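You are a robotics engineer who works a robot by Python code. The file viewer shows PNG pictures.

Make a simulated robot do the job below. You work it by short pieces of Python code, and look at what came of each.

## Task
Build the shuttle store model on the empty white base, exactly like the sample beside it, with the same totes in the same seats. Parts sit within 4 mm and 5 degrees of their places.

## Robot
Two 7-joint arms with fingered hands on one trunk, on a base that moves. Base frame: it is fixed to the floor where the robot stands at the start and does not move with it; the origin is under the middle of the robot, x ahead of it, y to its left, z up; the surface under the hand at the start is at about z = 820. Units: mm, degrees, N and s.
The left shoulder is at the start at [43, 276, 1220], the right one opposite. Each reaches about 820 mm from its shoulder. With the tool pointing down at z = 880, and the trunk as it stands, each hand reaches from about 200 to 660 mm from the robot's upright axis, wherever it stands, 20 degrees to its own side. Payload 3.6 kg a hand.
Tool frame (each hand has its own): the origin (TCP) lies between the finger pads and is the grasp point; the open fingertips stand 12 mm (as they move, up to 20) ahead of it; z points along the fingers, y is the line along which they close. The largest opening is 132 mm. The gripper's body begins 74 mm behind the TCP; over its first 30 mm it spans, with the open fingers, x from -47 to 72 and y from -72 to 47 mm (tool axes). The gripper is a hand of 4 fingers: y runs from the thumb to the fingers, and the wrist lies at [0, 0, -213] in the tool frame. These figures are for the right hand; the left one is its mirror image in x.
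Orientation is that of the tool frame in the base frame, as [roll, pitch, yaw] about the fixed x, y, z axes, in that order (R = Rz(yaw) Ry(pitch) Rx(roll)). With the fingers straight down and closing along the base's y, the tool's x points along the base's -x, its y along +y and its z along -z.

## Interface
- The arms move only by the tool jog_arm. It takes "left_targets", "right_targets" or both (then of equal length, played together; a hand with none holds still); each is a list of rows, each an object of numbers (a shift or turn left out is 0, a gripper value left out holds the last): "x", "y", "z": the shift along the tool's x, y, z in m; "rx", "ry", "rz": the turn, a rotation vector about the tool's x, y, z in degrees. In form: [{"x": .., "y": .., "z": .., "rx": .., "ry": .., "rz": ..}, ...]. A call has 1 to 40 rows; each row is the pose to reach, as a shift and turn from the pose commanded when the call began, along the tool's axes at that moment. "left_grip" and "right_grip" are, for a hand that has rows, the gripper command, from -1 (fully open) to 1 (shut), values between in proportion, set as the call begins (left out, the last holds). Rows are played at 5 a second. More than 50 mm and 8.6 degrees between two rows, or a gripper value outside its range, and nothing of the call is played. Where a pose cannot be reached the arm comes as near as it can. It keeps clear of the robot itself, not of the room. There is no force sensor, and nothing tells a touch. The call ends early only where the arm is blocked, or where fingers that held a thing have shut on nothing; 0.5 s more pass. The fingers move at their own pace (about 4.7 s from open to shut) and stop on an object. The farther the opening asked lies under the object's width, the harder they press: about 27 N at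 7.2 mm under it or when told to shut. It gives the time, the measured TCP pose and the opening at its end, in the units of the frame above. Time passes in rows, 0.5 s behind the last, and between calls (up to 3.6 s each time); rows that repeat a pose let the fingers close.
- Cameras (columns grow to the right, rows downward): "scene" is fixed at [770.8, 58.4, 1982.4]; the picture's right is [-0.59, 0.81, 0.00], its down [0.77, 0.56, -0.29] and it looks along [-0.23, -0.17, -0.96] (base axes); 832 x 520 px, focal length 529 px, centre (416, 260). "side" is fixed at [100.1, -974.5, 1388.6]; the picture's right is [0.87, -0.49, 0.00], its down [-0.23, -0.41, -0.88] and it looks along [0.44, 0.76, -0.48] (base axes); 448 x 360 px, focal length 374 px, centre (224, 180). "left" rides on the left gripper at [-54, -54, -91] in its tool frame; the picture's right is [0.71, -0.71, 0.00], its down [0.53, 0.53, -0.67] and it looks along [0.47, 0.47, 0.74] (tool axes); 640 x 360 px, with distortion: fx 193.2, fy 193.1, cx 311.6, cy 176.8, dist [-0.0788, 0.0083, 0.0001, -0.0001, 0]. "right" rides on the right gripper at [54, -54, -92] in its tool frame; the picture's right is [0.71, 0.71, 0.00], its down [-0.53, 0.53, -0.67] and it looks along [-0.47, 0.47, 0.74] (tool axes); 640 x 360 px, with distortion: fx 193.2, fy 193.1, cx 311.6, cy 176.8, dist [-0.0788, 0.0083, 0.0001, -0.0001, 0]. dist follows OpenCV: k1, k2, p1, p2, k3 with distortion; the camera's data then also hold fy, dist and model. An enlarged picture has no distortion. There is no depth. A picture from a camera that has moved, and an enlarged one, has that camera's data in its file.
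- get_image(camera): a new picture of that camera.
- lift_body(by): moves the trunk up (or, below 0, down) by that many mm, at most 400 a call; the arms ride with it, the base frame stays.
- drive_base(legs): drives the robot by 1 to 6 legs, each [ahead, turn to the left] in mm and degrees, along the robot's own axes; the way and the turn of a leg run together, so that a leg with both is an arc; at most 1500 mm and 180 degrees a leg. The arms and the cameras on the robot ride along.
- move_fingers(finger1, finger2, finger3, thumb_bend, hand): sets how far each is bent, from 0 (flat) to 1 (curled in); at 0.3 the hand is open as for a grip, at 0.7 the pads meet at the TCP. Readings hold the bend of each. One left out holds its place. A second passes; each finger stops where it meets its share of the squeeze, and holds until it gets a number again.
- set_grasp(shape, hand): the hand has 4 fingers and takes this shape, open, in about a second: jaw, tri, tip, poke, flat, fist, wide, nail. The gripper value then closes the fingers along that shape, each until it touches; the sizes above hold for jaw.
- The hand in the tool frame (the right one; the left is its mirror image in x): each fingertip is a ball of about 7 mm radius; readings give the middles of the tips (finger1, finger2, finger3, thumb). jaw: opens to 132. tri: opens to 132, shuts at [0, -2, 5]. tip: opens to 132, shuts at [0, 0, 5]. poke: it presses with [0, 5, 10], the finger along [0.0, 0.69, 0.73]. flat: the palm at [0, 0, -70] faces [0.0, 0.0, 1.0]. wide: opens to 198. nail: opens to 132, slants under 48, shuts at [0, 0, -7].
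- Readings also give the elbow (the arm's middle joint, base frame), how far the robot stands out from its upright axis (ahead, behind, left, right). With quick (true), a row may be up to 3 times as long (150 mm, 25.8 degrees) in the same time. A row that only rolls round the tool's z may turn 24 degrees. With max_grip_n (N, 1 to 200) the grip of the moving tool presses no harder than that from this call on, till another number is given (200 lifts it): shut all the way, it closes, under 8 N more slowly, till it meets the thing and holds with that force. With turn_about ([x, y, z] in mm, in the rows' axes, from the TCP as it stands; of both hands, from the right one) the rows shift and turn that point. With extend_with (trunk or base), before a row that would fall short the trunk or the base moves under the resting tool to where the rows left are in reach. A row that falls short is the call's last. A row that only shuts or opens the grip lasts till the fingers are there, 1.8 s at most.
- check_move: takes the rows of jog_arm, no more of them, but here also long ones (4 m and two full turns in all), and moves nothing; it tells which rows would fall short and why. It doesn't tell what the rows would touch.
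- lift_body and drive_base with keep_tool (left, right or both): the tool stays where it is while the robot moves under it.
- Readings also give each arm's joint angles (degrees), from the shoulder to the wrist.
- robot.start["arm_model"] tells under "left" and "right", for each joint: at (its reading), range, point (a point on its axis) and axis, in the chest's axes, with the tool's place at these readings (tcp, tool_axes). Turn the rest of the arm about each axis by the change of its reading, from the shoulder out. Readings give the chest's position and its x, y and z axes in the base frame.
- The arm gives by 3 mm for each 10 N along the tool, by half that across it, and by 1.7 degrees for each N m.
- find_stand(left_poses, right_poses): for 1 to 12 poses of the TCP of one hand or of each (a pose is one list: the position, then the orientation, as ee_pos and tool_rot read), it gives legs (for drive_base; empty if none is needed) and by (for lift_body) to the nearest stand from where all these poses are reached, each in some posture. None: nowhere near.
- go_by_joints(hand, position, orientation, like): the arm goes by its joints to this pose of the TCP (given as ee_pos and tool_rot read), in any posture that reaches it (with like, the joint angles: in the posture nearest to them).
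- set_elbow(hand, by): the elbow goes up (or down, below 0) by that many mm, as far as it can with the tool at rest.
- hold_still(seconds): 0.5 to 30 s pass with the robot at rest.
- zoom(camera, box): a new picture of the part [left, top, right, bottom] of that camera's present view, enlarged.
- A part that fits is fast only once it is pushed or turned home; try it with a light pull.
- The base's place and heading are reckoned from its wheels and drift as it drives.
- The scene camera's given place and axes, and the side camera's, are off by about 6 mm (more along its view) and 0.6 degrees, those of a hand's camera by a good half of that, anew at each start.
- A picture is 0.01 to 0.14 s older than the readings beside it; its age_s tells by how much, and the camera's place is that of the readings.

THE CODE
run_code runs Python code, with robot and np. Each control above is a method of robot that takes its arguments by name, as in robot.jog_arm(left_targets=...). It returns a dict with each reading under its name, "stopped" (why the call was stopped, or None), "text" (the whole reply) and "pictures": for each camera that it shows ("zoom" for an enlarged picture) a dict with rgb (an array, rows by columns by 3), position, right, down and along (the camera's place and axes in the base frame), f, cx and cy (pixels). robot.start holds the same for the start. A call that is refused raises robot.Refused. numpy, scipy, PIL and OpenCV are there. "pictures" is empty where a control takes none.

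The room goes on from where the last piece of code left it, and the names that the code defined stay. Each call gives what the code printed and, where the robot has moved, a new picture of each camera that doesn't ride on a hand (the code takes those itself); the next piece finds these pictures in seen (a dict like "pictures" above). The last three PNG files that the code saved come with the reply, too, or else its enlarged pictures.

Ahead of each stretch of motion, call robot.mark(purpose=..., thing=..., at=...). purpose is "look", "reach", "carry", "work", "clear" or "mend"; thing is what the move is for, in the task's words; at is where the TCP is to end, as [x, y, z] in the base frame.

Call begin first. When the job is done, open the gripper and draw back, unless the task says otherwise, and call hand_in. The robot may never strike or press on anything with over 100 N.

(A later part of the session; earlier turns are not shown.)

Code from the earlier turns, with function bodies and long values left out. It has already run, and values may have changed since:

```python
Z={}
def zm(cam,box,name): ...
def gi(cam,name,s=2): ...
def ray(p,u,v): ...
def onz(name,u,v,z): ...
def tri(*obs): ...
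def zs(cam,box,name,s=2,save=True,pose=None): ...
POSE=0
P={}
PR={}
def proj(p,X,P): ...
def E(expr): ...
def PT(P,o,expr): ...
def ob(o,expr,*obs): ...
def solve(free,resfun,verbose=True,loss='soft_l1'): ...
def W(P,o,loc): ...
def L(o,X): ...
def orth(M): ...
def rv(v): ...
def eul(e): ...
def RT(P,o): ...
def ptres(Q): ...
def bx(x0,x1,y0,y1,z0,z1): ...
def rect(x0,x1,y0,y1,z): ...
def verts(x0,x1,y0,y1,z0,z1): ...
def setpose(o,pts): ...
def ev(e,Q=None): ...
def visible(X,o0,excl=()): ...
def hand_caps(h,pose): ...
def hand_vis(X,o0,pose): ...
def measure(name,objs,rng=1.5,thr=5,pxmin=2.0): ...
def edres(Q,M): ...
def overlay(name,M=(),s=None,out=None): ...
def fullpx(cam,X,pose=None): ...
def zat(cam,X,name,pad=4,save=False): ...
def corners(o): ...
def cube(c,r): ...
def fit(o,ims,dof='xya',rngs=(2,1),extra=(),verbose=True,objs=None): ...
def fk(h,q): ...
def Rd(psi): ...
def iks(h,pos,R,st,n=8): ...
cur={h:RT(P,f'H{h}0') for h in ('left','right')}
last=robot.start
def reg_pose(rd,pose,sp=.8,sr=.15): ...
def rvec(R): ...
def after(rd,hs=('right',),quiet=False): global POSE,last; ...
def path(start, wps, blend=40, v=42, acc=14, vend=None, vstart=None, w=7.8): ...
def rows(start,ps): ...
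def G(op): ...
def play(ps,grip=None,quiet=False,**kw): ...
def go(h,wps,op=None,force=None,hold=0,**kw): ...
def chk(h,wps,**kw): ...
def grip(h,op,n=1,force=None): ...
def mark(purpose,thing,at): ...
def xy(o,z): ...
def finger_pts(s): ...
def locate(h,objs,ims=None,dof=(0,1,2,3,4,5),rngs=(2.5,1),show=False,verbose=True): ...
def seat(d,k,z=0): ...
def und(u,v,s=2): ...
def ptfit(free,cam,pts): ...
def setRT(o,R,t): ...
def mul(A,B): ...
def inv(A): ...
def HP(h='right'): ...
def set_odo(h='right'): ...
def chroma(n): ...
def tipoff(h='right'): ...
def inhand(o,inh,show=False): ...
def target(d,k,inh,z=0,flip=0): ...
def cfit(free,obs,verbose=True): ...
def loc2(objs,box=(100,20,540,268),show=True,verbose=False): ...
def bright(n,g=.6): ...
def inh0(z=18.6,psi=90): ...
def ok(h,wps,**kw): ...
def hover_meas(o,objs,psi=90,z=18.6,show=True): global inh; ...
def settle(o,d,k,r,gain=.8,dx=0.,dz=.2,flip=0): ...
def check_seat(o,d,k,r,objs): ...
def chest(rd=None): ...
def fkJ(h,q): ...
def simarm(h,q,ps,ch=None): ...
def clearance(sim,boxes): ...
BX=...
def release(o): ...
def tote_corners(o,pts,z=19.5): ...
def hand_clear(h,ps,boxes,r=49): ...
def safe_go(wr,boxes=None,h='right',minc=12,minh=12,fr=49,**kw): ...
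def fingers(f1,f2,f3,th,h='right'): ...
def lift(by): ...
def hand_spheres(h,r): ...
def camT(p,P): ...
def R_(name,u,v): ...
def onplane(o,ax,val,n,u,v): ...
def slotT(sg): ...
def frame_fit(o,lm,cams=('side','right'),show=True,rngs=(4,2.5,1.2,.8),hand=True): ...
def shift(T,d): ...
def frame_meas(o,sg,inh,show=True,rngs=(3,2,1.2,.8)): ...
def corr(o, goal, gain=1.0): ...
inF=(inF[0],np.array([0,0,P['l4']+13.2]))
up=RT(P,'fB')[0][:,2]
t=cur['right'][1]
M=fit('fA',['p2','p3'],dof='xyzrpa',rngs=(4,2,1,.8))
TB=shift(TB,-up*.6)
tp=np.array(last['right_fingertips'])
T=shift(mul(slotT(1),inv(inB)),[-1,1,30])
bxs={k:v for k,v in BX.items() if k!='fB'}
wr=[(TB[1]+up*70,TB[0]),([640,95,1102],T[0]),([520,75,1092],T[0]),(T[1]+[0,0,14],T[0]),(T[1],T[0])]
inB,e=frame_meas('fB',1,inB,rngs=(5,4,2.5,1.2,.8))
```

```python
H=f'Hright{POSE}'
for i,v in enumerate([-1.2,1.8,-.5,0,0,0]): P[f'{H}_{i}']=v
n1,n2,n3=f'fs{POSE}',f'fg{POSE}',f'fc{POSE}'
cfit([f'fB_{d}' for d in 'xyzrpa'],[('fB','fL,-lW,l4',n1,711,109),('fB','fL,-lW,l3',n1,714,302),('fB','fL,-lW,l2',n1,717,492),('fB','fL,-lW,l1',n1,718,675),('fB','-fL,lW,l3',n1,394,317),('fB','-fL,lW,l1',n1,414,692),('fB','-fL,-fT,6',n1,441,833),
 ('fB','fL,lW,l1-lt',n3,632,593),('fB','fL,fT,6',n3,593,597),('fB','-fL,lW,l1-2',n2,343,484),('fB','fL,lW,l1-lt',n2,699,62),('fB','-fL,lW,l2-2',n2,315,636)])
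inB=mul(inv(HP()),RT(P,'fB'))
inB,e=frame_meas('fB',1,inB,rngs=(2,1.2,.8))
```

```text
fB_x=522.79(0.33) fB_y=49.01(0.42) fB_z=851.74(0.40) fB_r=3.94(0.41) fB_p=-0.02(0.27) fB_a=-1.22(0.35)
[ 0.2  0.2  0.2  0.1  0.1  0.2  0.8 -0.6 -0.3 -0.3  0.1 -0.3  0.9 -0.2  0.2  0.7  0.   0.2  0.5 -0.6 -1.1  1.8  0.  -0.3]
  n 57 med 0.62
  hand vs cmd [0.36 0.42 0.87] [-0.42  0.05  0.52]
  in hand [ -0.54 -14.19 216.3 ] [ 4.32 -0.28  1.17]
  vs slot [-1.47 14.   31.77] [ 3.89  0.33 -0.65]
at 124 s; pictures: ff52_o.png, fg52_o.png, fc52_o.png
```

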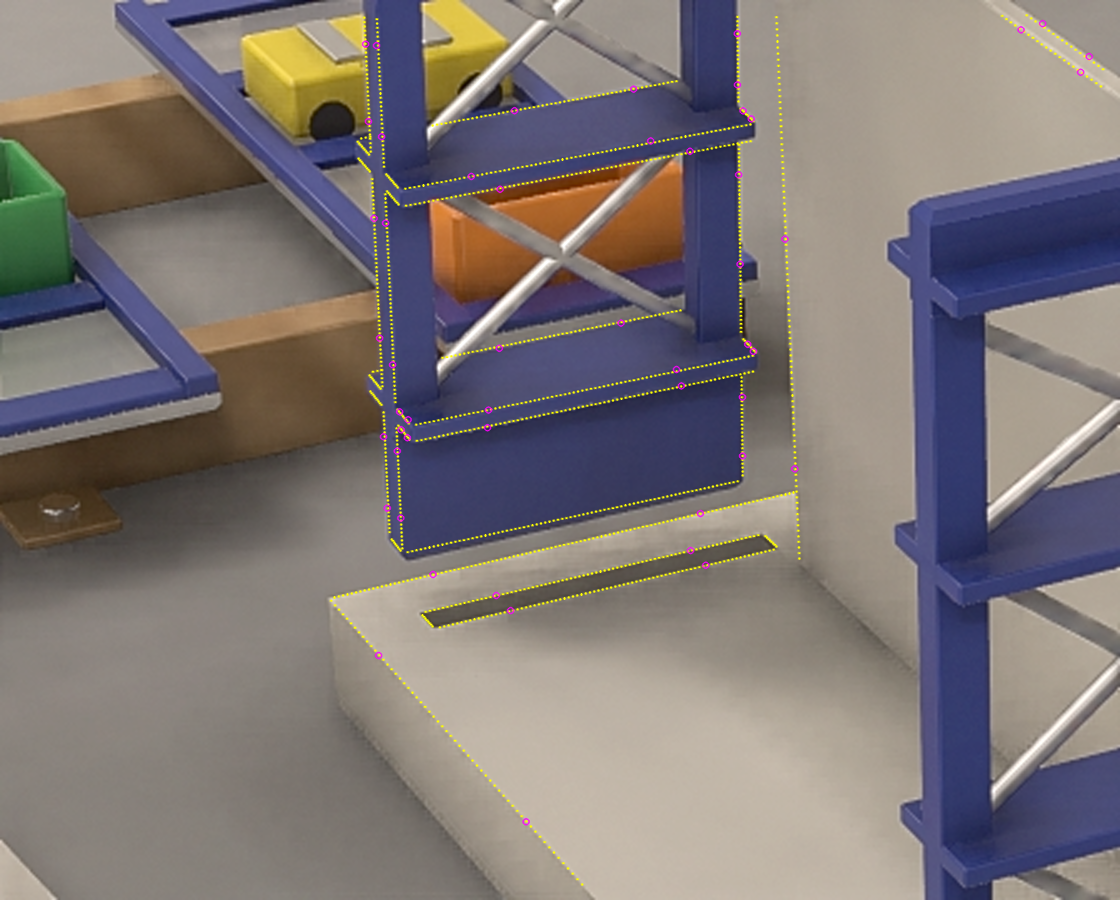

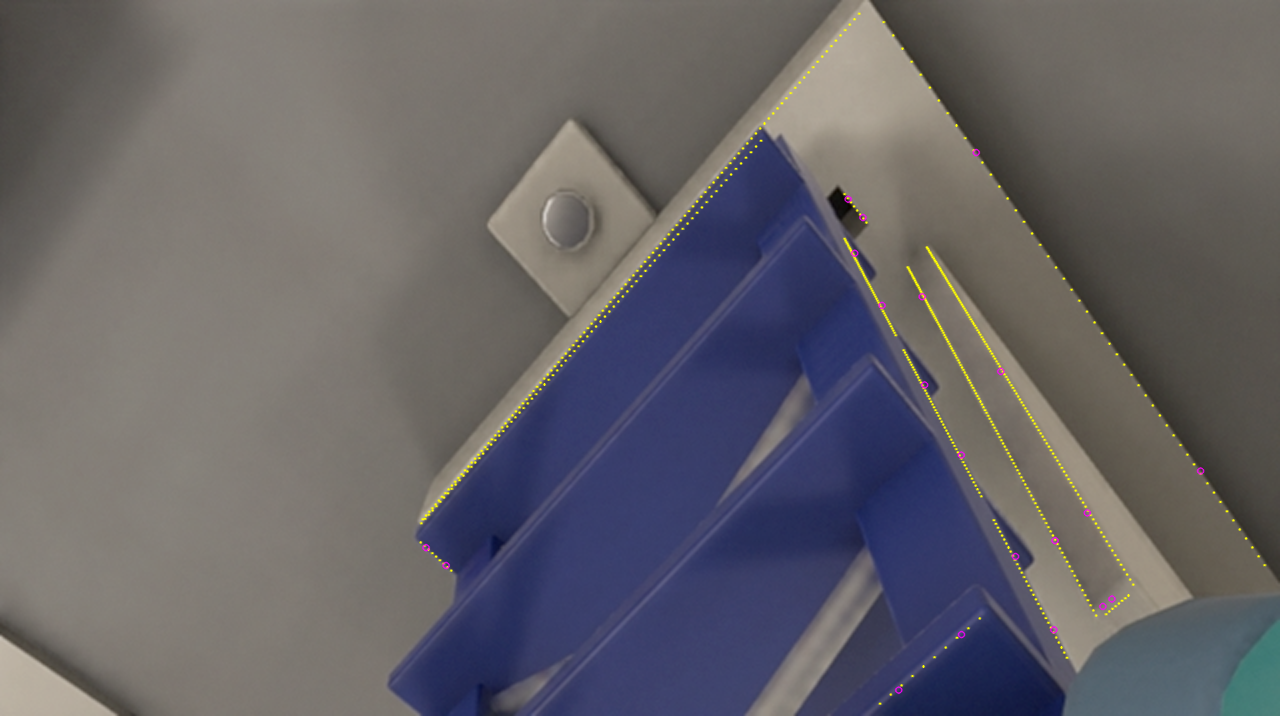

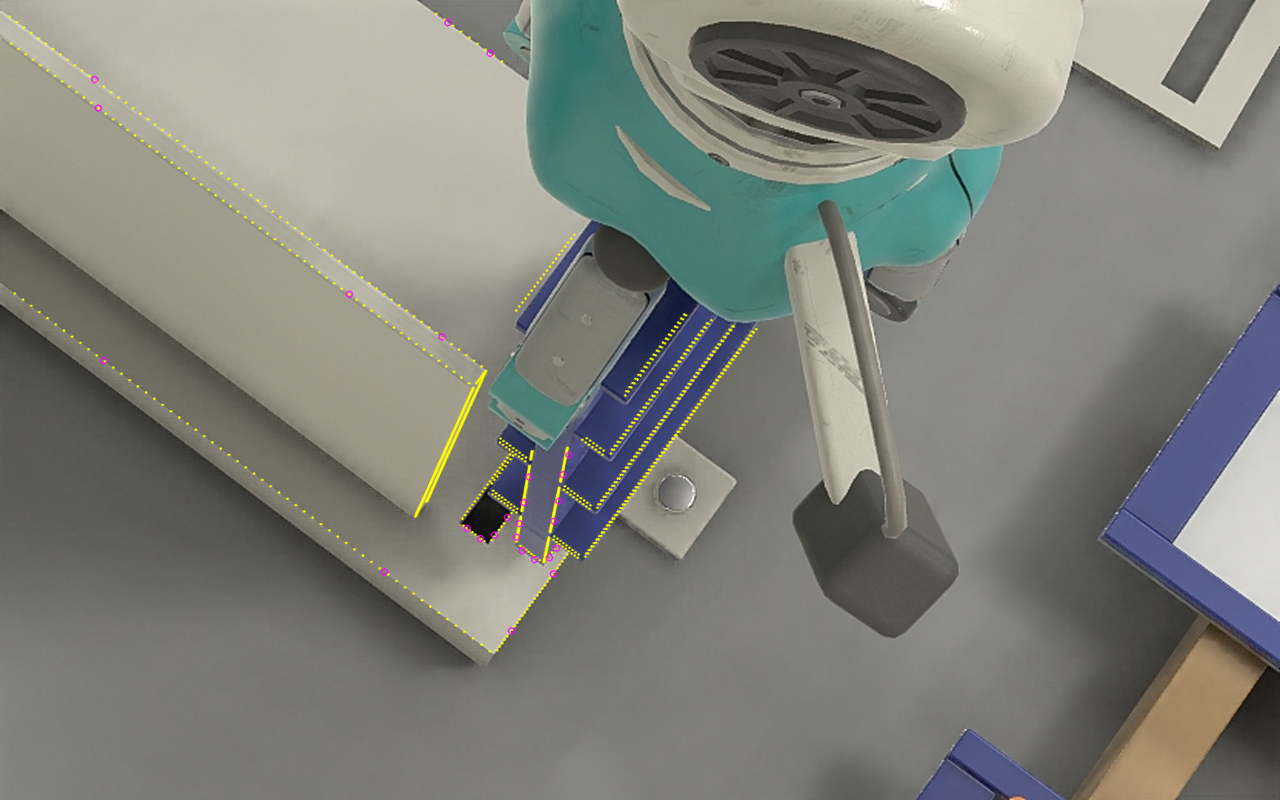

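```python
T1=corr('fB',shift(slotT(1),[-.3,.3,26]))
go('right',[(T1[1],T1[0])],acc=6)
inB,e=frame_meas('fB',1,inB,rngs=(4,2,1.2,.8)); print(last['right_fingertips'])
```

```text
[53] t=125.7 right at [ 524.8   34.  1064.7] err [ 2.5 -2.9  2.6] [0.   0.41 0.37] gap 30.8 elbow [585.0, -218.9, 1343.6] q [38, 76, -56, 123, -106, 82, 19]
  n 58 med 0.91
  hand vs cmd [ 0.12 -0.13  1.85] [-0.13  0.19  0.35]
  in hand [ -0.91 -12.97 216.55] [ 4.11 -0.38  0.67]
  vs slot [-1.35 -0.49 26.83] [0.08 0.24 0.33]
[[43.4, 0.5, 5.0], [0.0, 8.0, 3.5], [-42.3, -0.1, 5.1], [-0.3, -6.2, 2.9]]
at 126 s; pictures: scene, side, ff53_o.png, fg53_o.png, fc53_o.png
```

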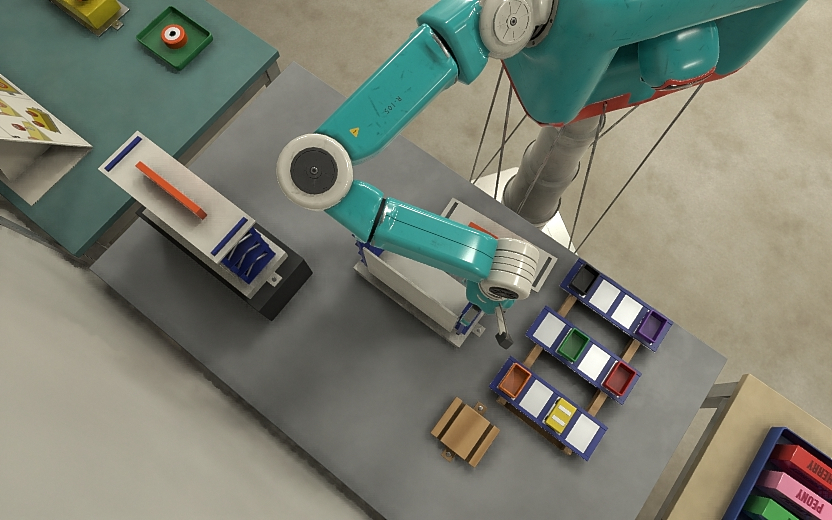

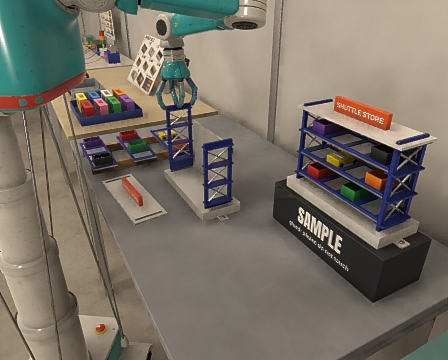

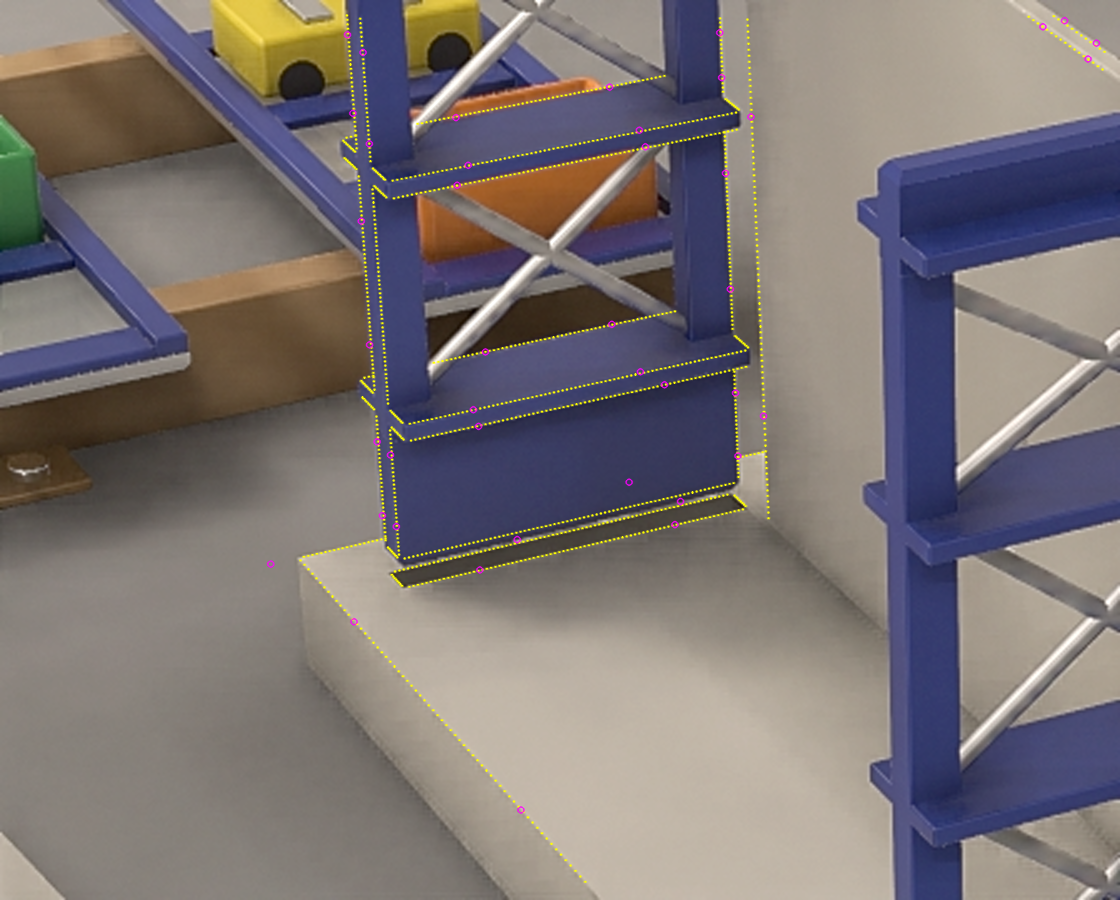

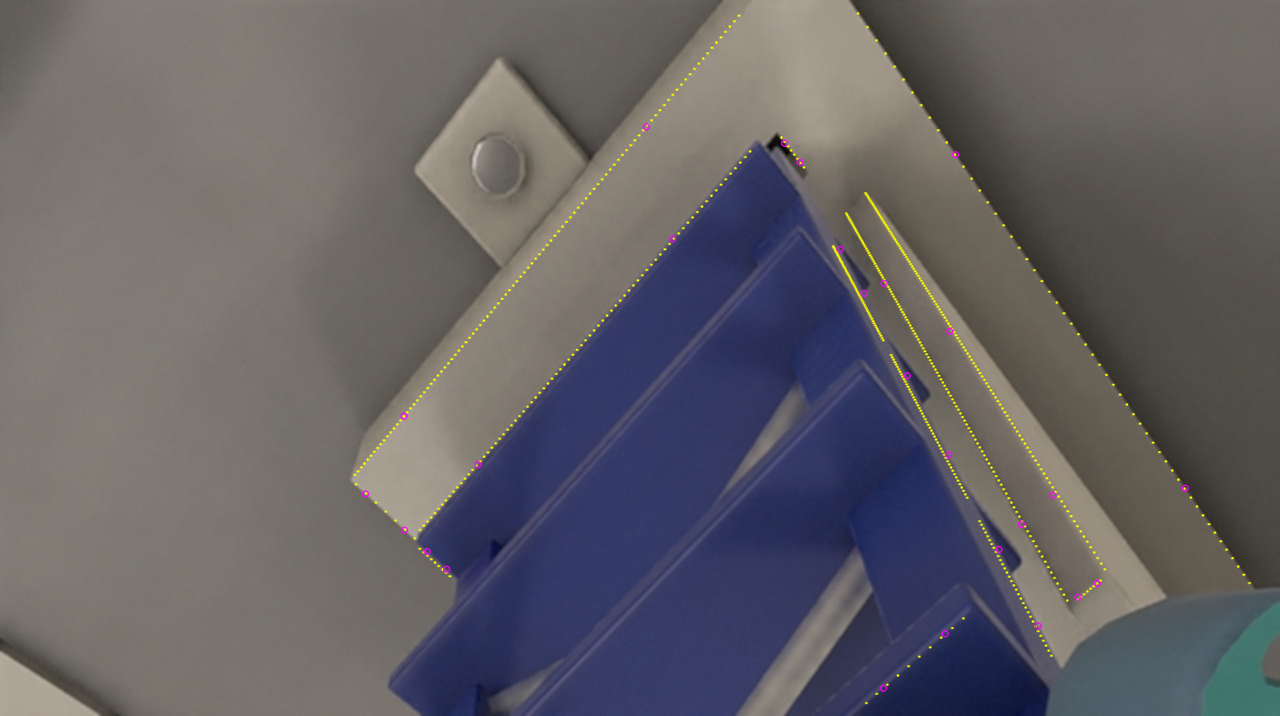

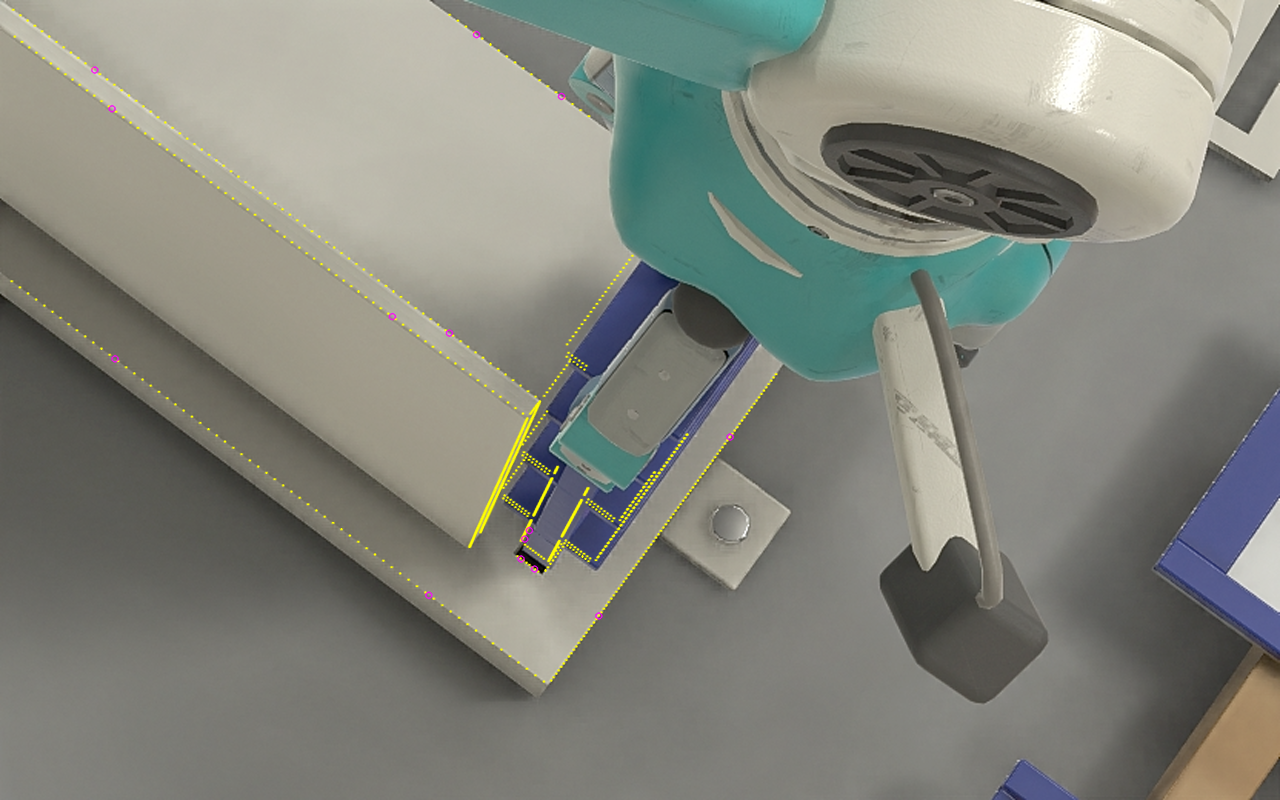

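```python
def frame_fixed(o,sg,rngs=(2.5,1.5,.8),show=True):
    foot=cube(W(P,o,[0,0,25]),[45,15,25])
    ims={f'gs{POSE}':('side',corners(o)),f'gf{POSE}':('side',foot),f'gc{POSE}':('scene',foot)}
    for n,(cam,X) in ims.items(): zat(cam,X,n,pad=4); Z[n]['rgb']=(255*(Z[n]['rgb']/255.)**.75).astype('uint8')
    M=fit(o,list(ims),dof='xyzrpa',rngs=rngs); e=mul(inv(slotT(sg)),RT(P,o)); print('  vs slot',e[1].round(2),rvec(e[0]).round(2))
    if show: overlay(f'gf{POSE}',M);overlay(f'gc{POSE}',M)
    return e
e=frame_fixed('fB',1)
```

```text
fB_x=522.57(0.09) fB_y=36.12(0.13) fB_z=846.23(0.06) fB_r=-0.06(0.04) fB_p=0.21(0.04) fB_a=-1.24(0.14)
  n 47 rms 1.34 med 0.58
  vs slot [-0.8   1.07 26.01] [-0.06  0.21  0.21]
at 126 s; pictures: gf53_o.png, gc53_o.png
```

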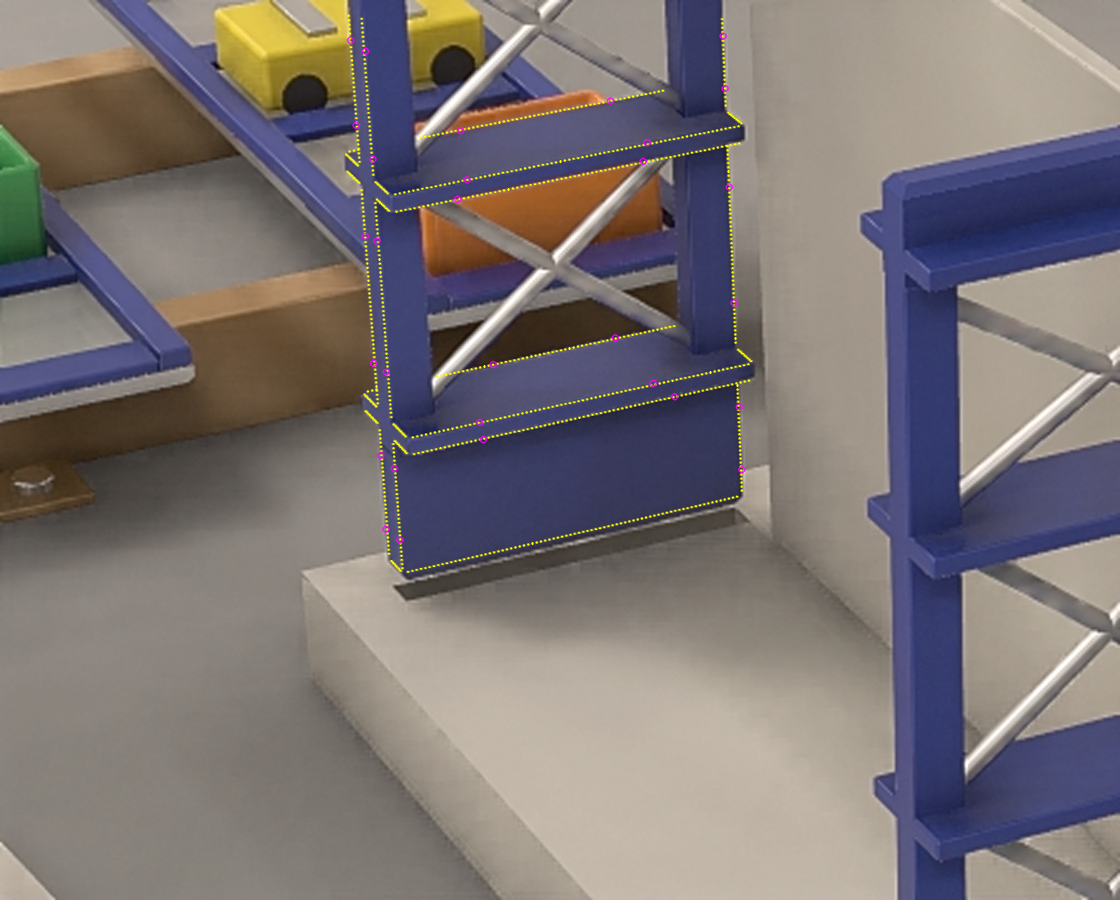

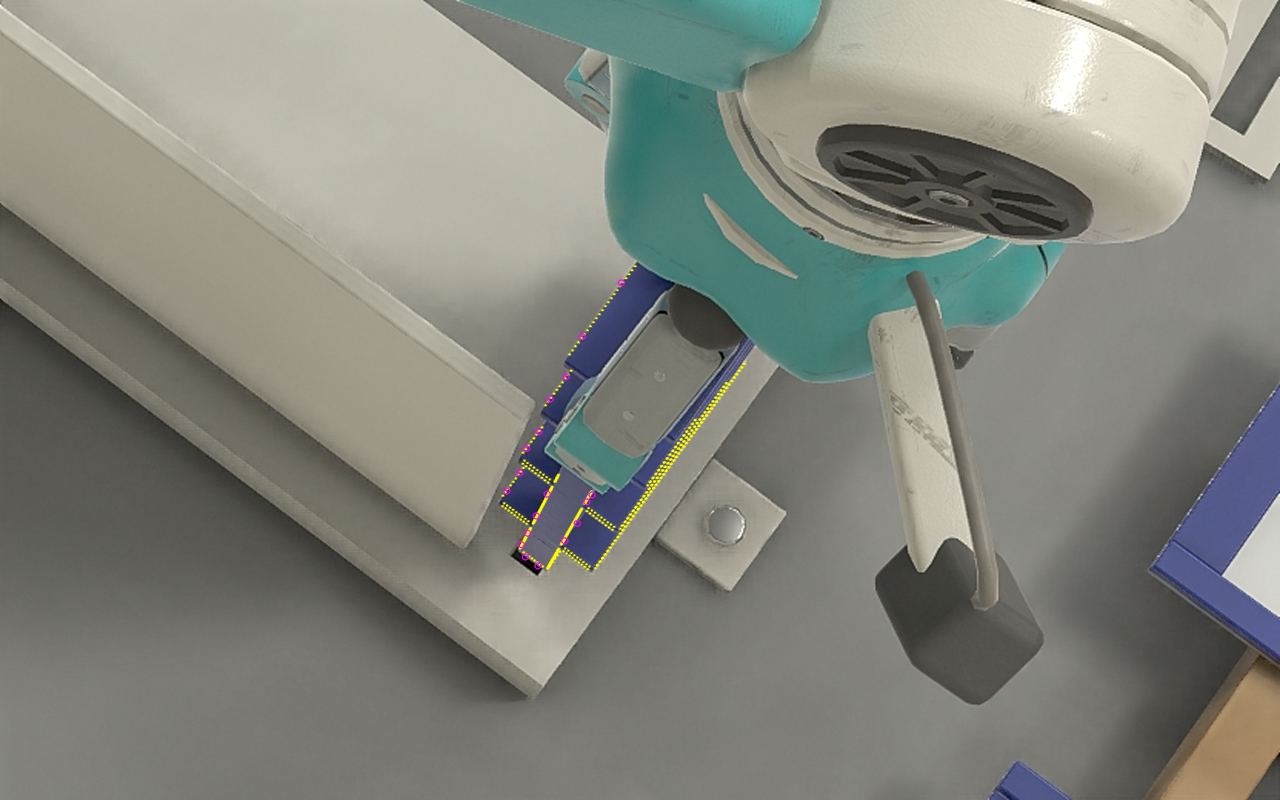

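```python
T1=corr('fB',shift(slotT(1),[0,.35,24]))
play({'right':[shift(T1,[0,0,-d]) for d in (0,2.5,5.5,8)]})
setRT('fB',*shift(slotT(1),[0,0,16.5]))
e=frame_fixed('fB',1,rngs=(4,2.5,1.5,.8)); print(last['right_fingertips'])
```

```text
[54] t=127.0 right at [ 525.8   34.7 1052.6] err [ 3.5 -1.3  0.5] [0.04 0.42 0.38] gap 30.7 elbow [584.6, -216.9, 1339.0] q [38, 75, -57, 122, -108, 81, 19]
fB_x=522.76(0.11) fB_y=35.35(0.14) fB_z=835.98(0.06) fB_r=-0.17(0.04) fB_p=0.03(0.04) fB_a=-1.61(0.16)
  n 43 rms 0.7 med 0.41
  vs slot [-0.6   0.3  15.76] [-0.17  0.03 -0.17]
[[43.4, 0.5, 5.0], [0.0, 8.0, 3.5], [-42.3, -0.1, 5.1], [-0.3, -6.2, 2.9]]
at 127 s; pictures: scene, side, gf54_o.png, gc54_o.png
```

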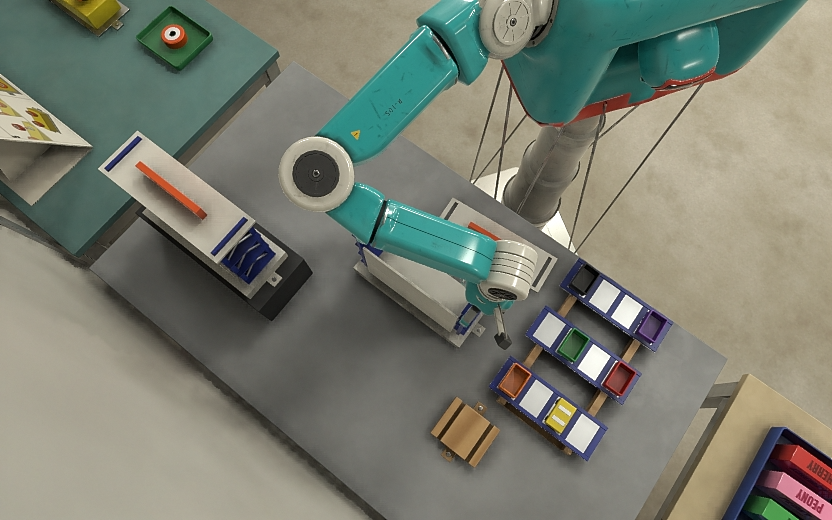

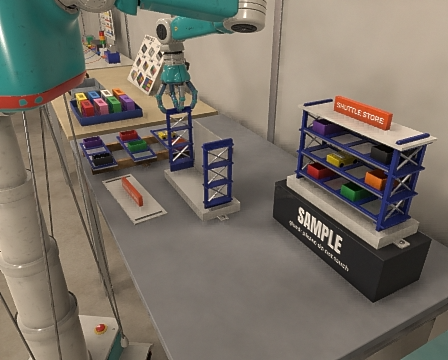

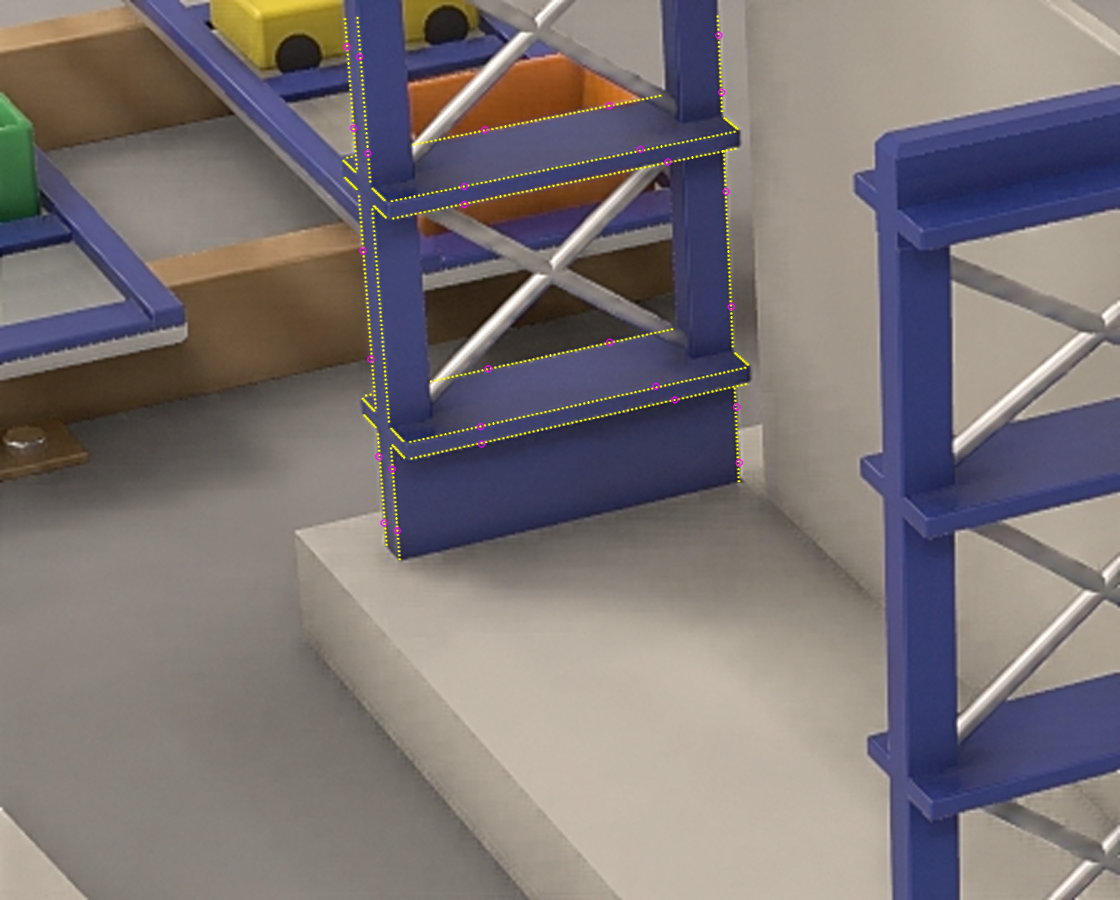

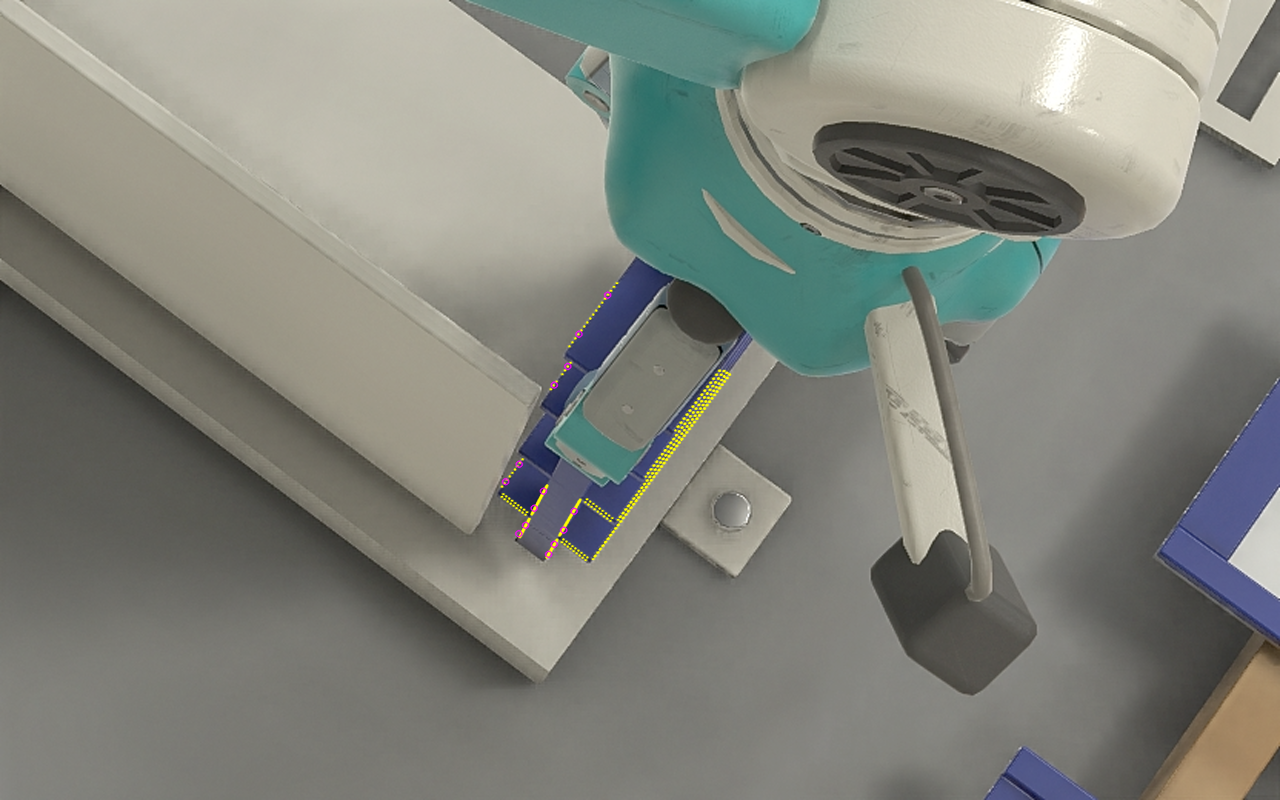

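```python
T1=cur['right']
mark('work','end frame',T1[1]-[0,0,15.8])
play({'right':[shift(T1,[0,0,-d]) for d in (5,10.5,15,18,19,19,15.6)]})
setRT('fB',*slotT(1))
e=frame_fixed('fB',1,rngs=(4,2.5,1.5,.8)); print(last['right_fingertips'])
```

```text
[55] t=128.9 right at [ 524.5   33.2 1037.7] err [ 2.2 -2.8  1.2] [0.04 0.42 0.38] gap 30.7 elbow [585.7, -215.1, 1333.7] q [36, 74, -58, 120, -110, 80, 19]
fB_x=522.62(0.12) fB_y=35.17(0.15) fB_z=820.34(0.07) fB_r=-0.07(0.04) fB_p=0.20(0.05) fB_a=-1.41(0.16)
  n 42 rms 1.27 med 0.47
  vs slot [-0.74  0.12  0.12] [-0.07  0.2   0.03]
[[43.4, 0.5, 5.0], [0.0, 8.0, 3.5], [-42.4, 0.8, 4.3], [-0.3, -6.2, 2.9]]
at 129 s; pictures: scene, side, gf55_o.png, gc55_o.png
```

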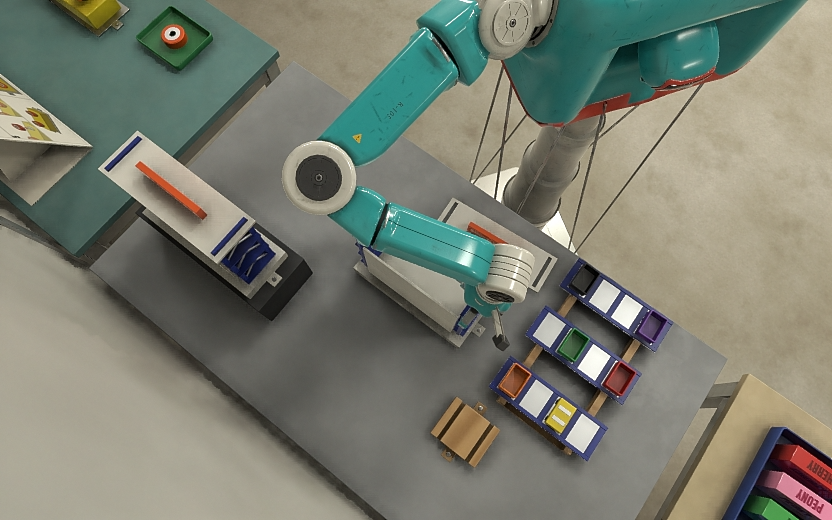

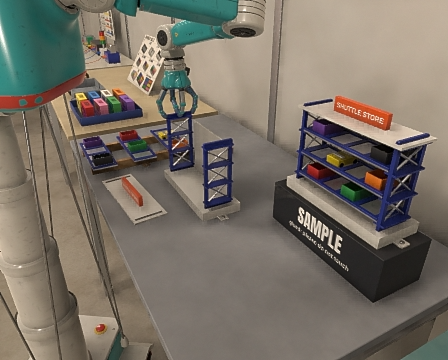

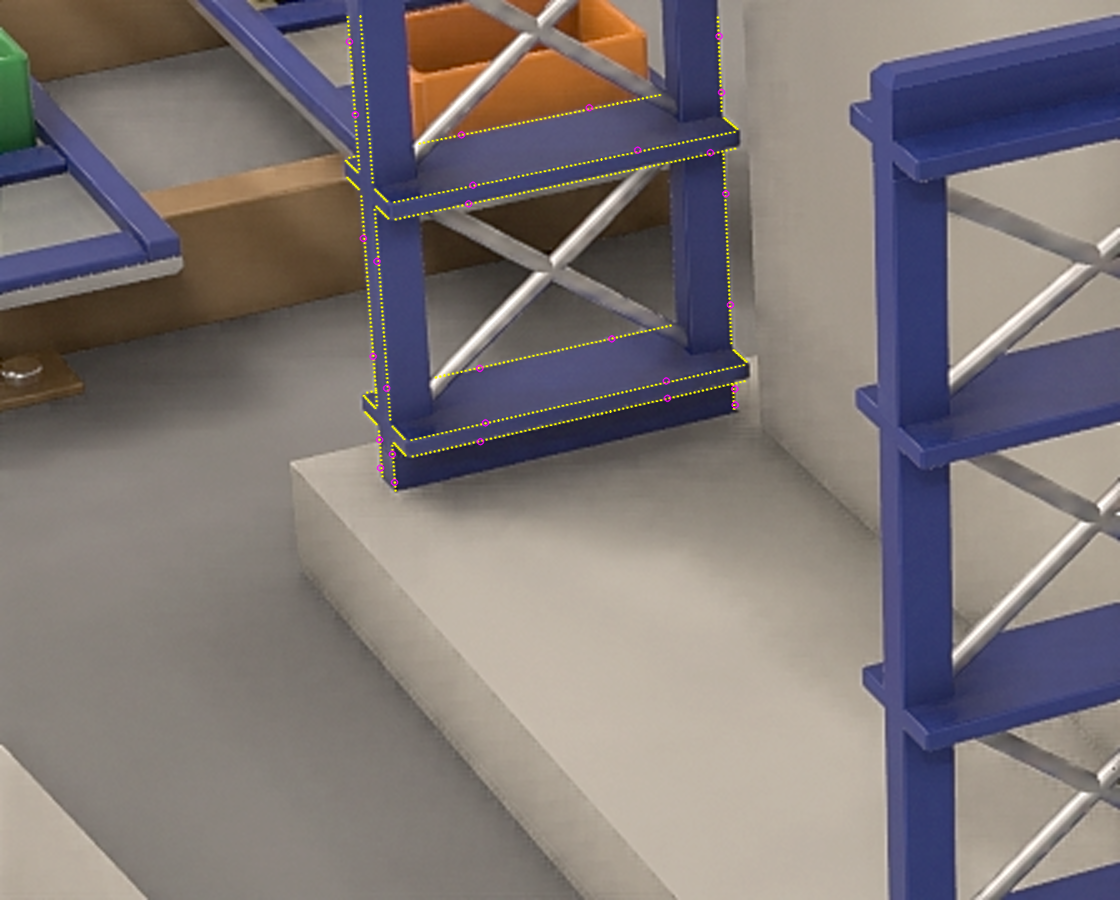

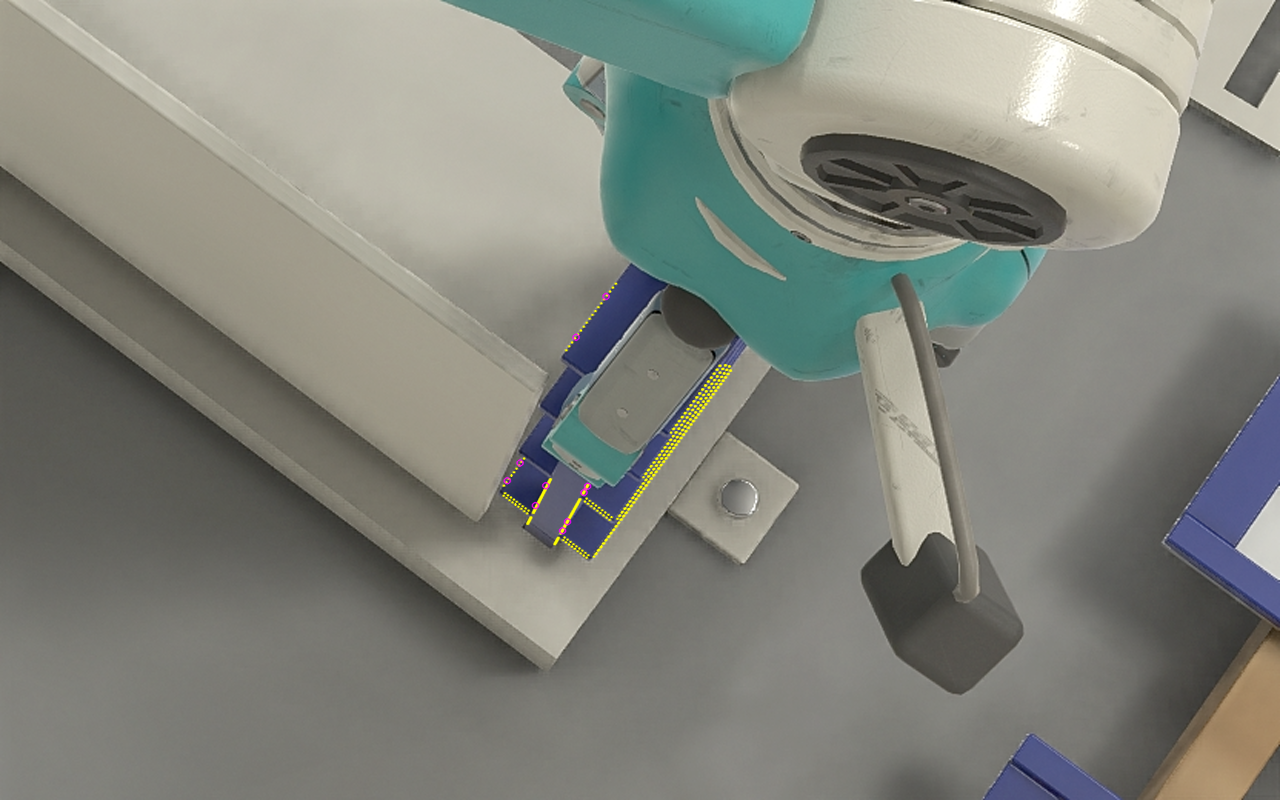

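```python
mark('clear','end frame',cur['right'][1]+[0,0,40])
grip('right',132,n=1)
tp=np.array(last['right_fingertips']); assert np.hypot(tp[:,0],tp[:,1]).min()>55
for d in ('d1','d2','d3'):
    zat('scene',corners(d),'q2'); print(d,P[d+'_x'],P[d+'_y'],P[d+'_a']); fit(d,['q2'])
def deckT(d): return (Rd(P[d+'_a']+315),xy(d,P['zt']+37.3))
TD=deckT('d2'); t=cur['right'][1]
mark('reach','bottom deck',TD[1])
safe_go([(t+[0,3,42],cur['right'][0]),([475,170,1060],Rd(235)),(TD[1]+[0,0,75],TD[0]),(TD[1]+[0,0,20],TD[0])],blend=[20,80,40],vend=7,vstart=10,fr=73,minh=8)
M=loc2(['d2','d3','d1'],box=(60,0,580,290))
for o,sg in (('fA',-1),('fB',1)): frame_fixed(o,sg,rngs=(4,2.5,1.5,.8),show=False)
```

```text
[56] t=130.6 right at [ 524.1   32.9 1037.7] err [ 1.8 -3.1  1.2] [-0.26  0.23  0.48] gap 130.8 elbow [586.8, -215.2, 1332.5] q [36, 74, -58, 120, -110, 80, 19]
   tips [[72.8, -0.2, 5.3], [0.2, 73.1, 5.3], [-73.1, 0.1, 4.5], [0.1, -73.0, 6.1]] [0.3, 0.3, 0.3, 0.31]
d1 309.1802532182287 275.047445697981 -1.4693197352001621
d1_x=309.23(0.05) d1_y=274.80(0.04) d1_a=-1.32(0.04)
  n 15 rms 1.78 med 0.95
d2 444.34245529642436 271.60035167391476 -1.4443347873638894
d2_x=444.21(0.05) d2_y=271.56(0.04) d2_a=-1.38(0.04)
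  n 17 rms 2.99 med 0.9
d3 579.4270383304637 268.17605984385546 -1.434903254537025
d3_x=579.43(0.05) d3_y=268.17(0.04) d3_a=-1.48(0.04)
  n 14 rms 1.5 med 0.88
  check OK 25 (108, 'fB', 24, [478.0, 21.0, 1232.0]) (np.float64(18.6), 'fB', 6, 12)
[57] t=136.0 right at [443.6 270.2 877.5] err [-0.7 -1.4  0. ] [-0.28  0.15  0.16] gap 131.1 elbow [478.4, 27.7, 1234.5] q [55, 23, -81, 59, -111, 63, -119]
  true [441.58 271.03 879.04] vs cmd [-2.63 -0.53  1.52] [-0.36  0.33  0.07]
fA_x=517.21(0.08) fA_y=-214.81(0.10) fA_z=820.30(0.04) fA_r=0.95(0.04) fA_p=0.14(0.03) fA_a=-1.62(0.06)
  n 69 rms 0.91 med 0.56
  vs slot [0.16 0.05 0.08] [ 0.95  0.14 -0.17]
fB_x=522.51(0.11) fB_y=35.09(0.13) fB_z=820.34(0.05) fB_r=-0.08(0.04) fB_p=0.14(0.04) fB_a=-1.67(0.10)
  n 49 rms 1.26 med 0.54
  vs slot [-0.84  0.03  0.12] [-0.08  0.14 -0.23]
at 136 s; pictures: scene, side, q57_o.png
```

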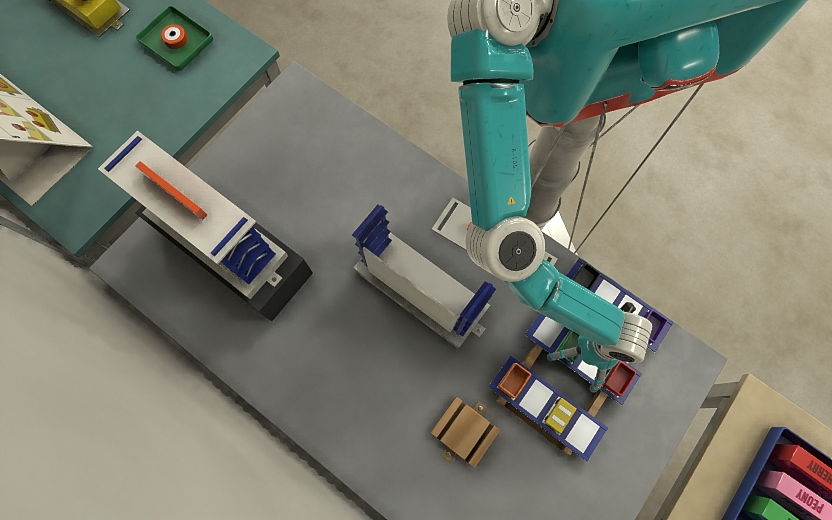

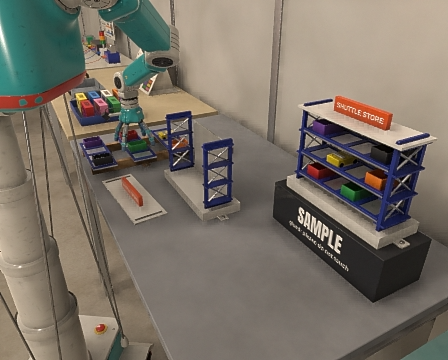

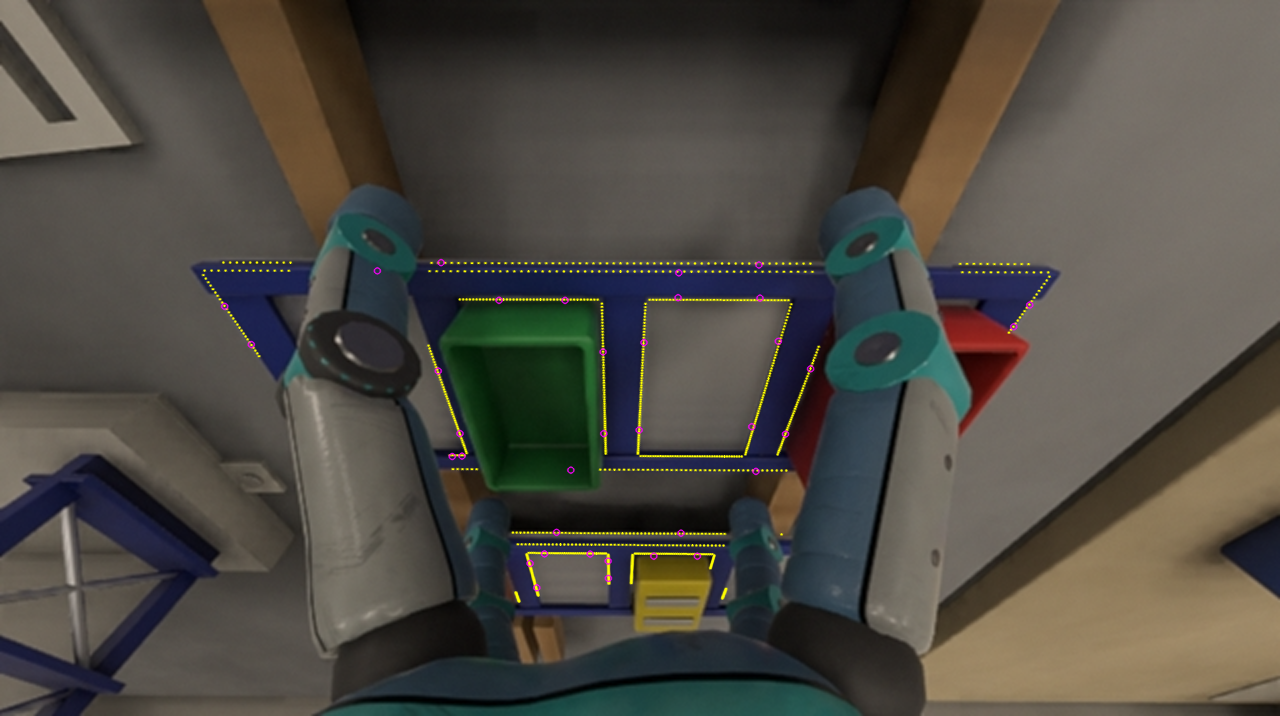

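```python
cur['right']=(rv([-.3,.25,.1])@cur['right'][0],cur['right'][1]+[-2,-.3,.8])
go('right',[(TD[1],TD[0])],acc=6)
M=loc2(['d2','d3','d1'],box=(60,0,580,290),show=False)
grip('right',90,n=3,force=20)
gi('right','p1',2)
zat('side',cube(TD[1],[70,70,30]),'p3');bright('p3',.75)
```

```text
[58] t=137.1 right at [446.1 268.8 856.7] err [ 1.9 -2.8 -0.8] [-0.15 -0.28  0.16] gap 131.1 elbow [465.5, 30.1, 1223.6] q [54, 20, -82, 53, -112, 60, -122]
  true [442.75 270.9  857.73] vs cmd [-1.46 -0.66  0.21] [-0.3   0.03  0.32]
[59] t=138.5 right at [446.3 268.8 856.8] err [ 2.1 -2.8 -0.7] [-0.29 -0.28  0.16] gap 112.4 elbow [465.5, 30.1, 1223.6] q [54, 20, -82, 53, -111, 60, -122]
   tips [[61.8, 0.0, 5.9], [0.2, 61.2, 6.3], [-60.7, -0.1, 6.1], [-0.6, -62.2, 5.1]] [0.37, 0.37, 0.37, 0.36]
at 139 s; pictures: scene, side, p1.png, p3.png
```

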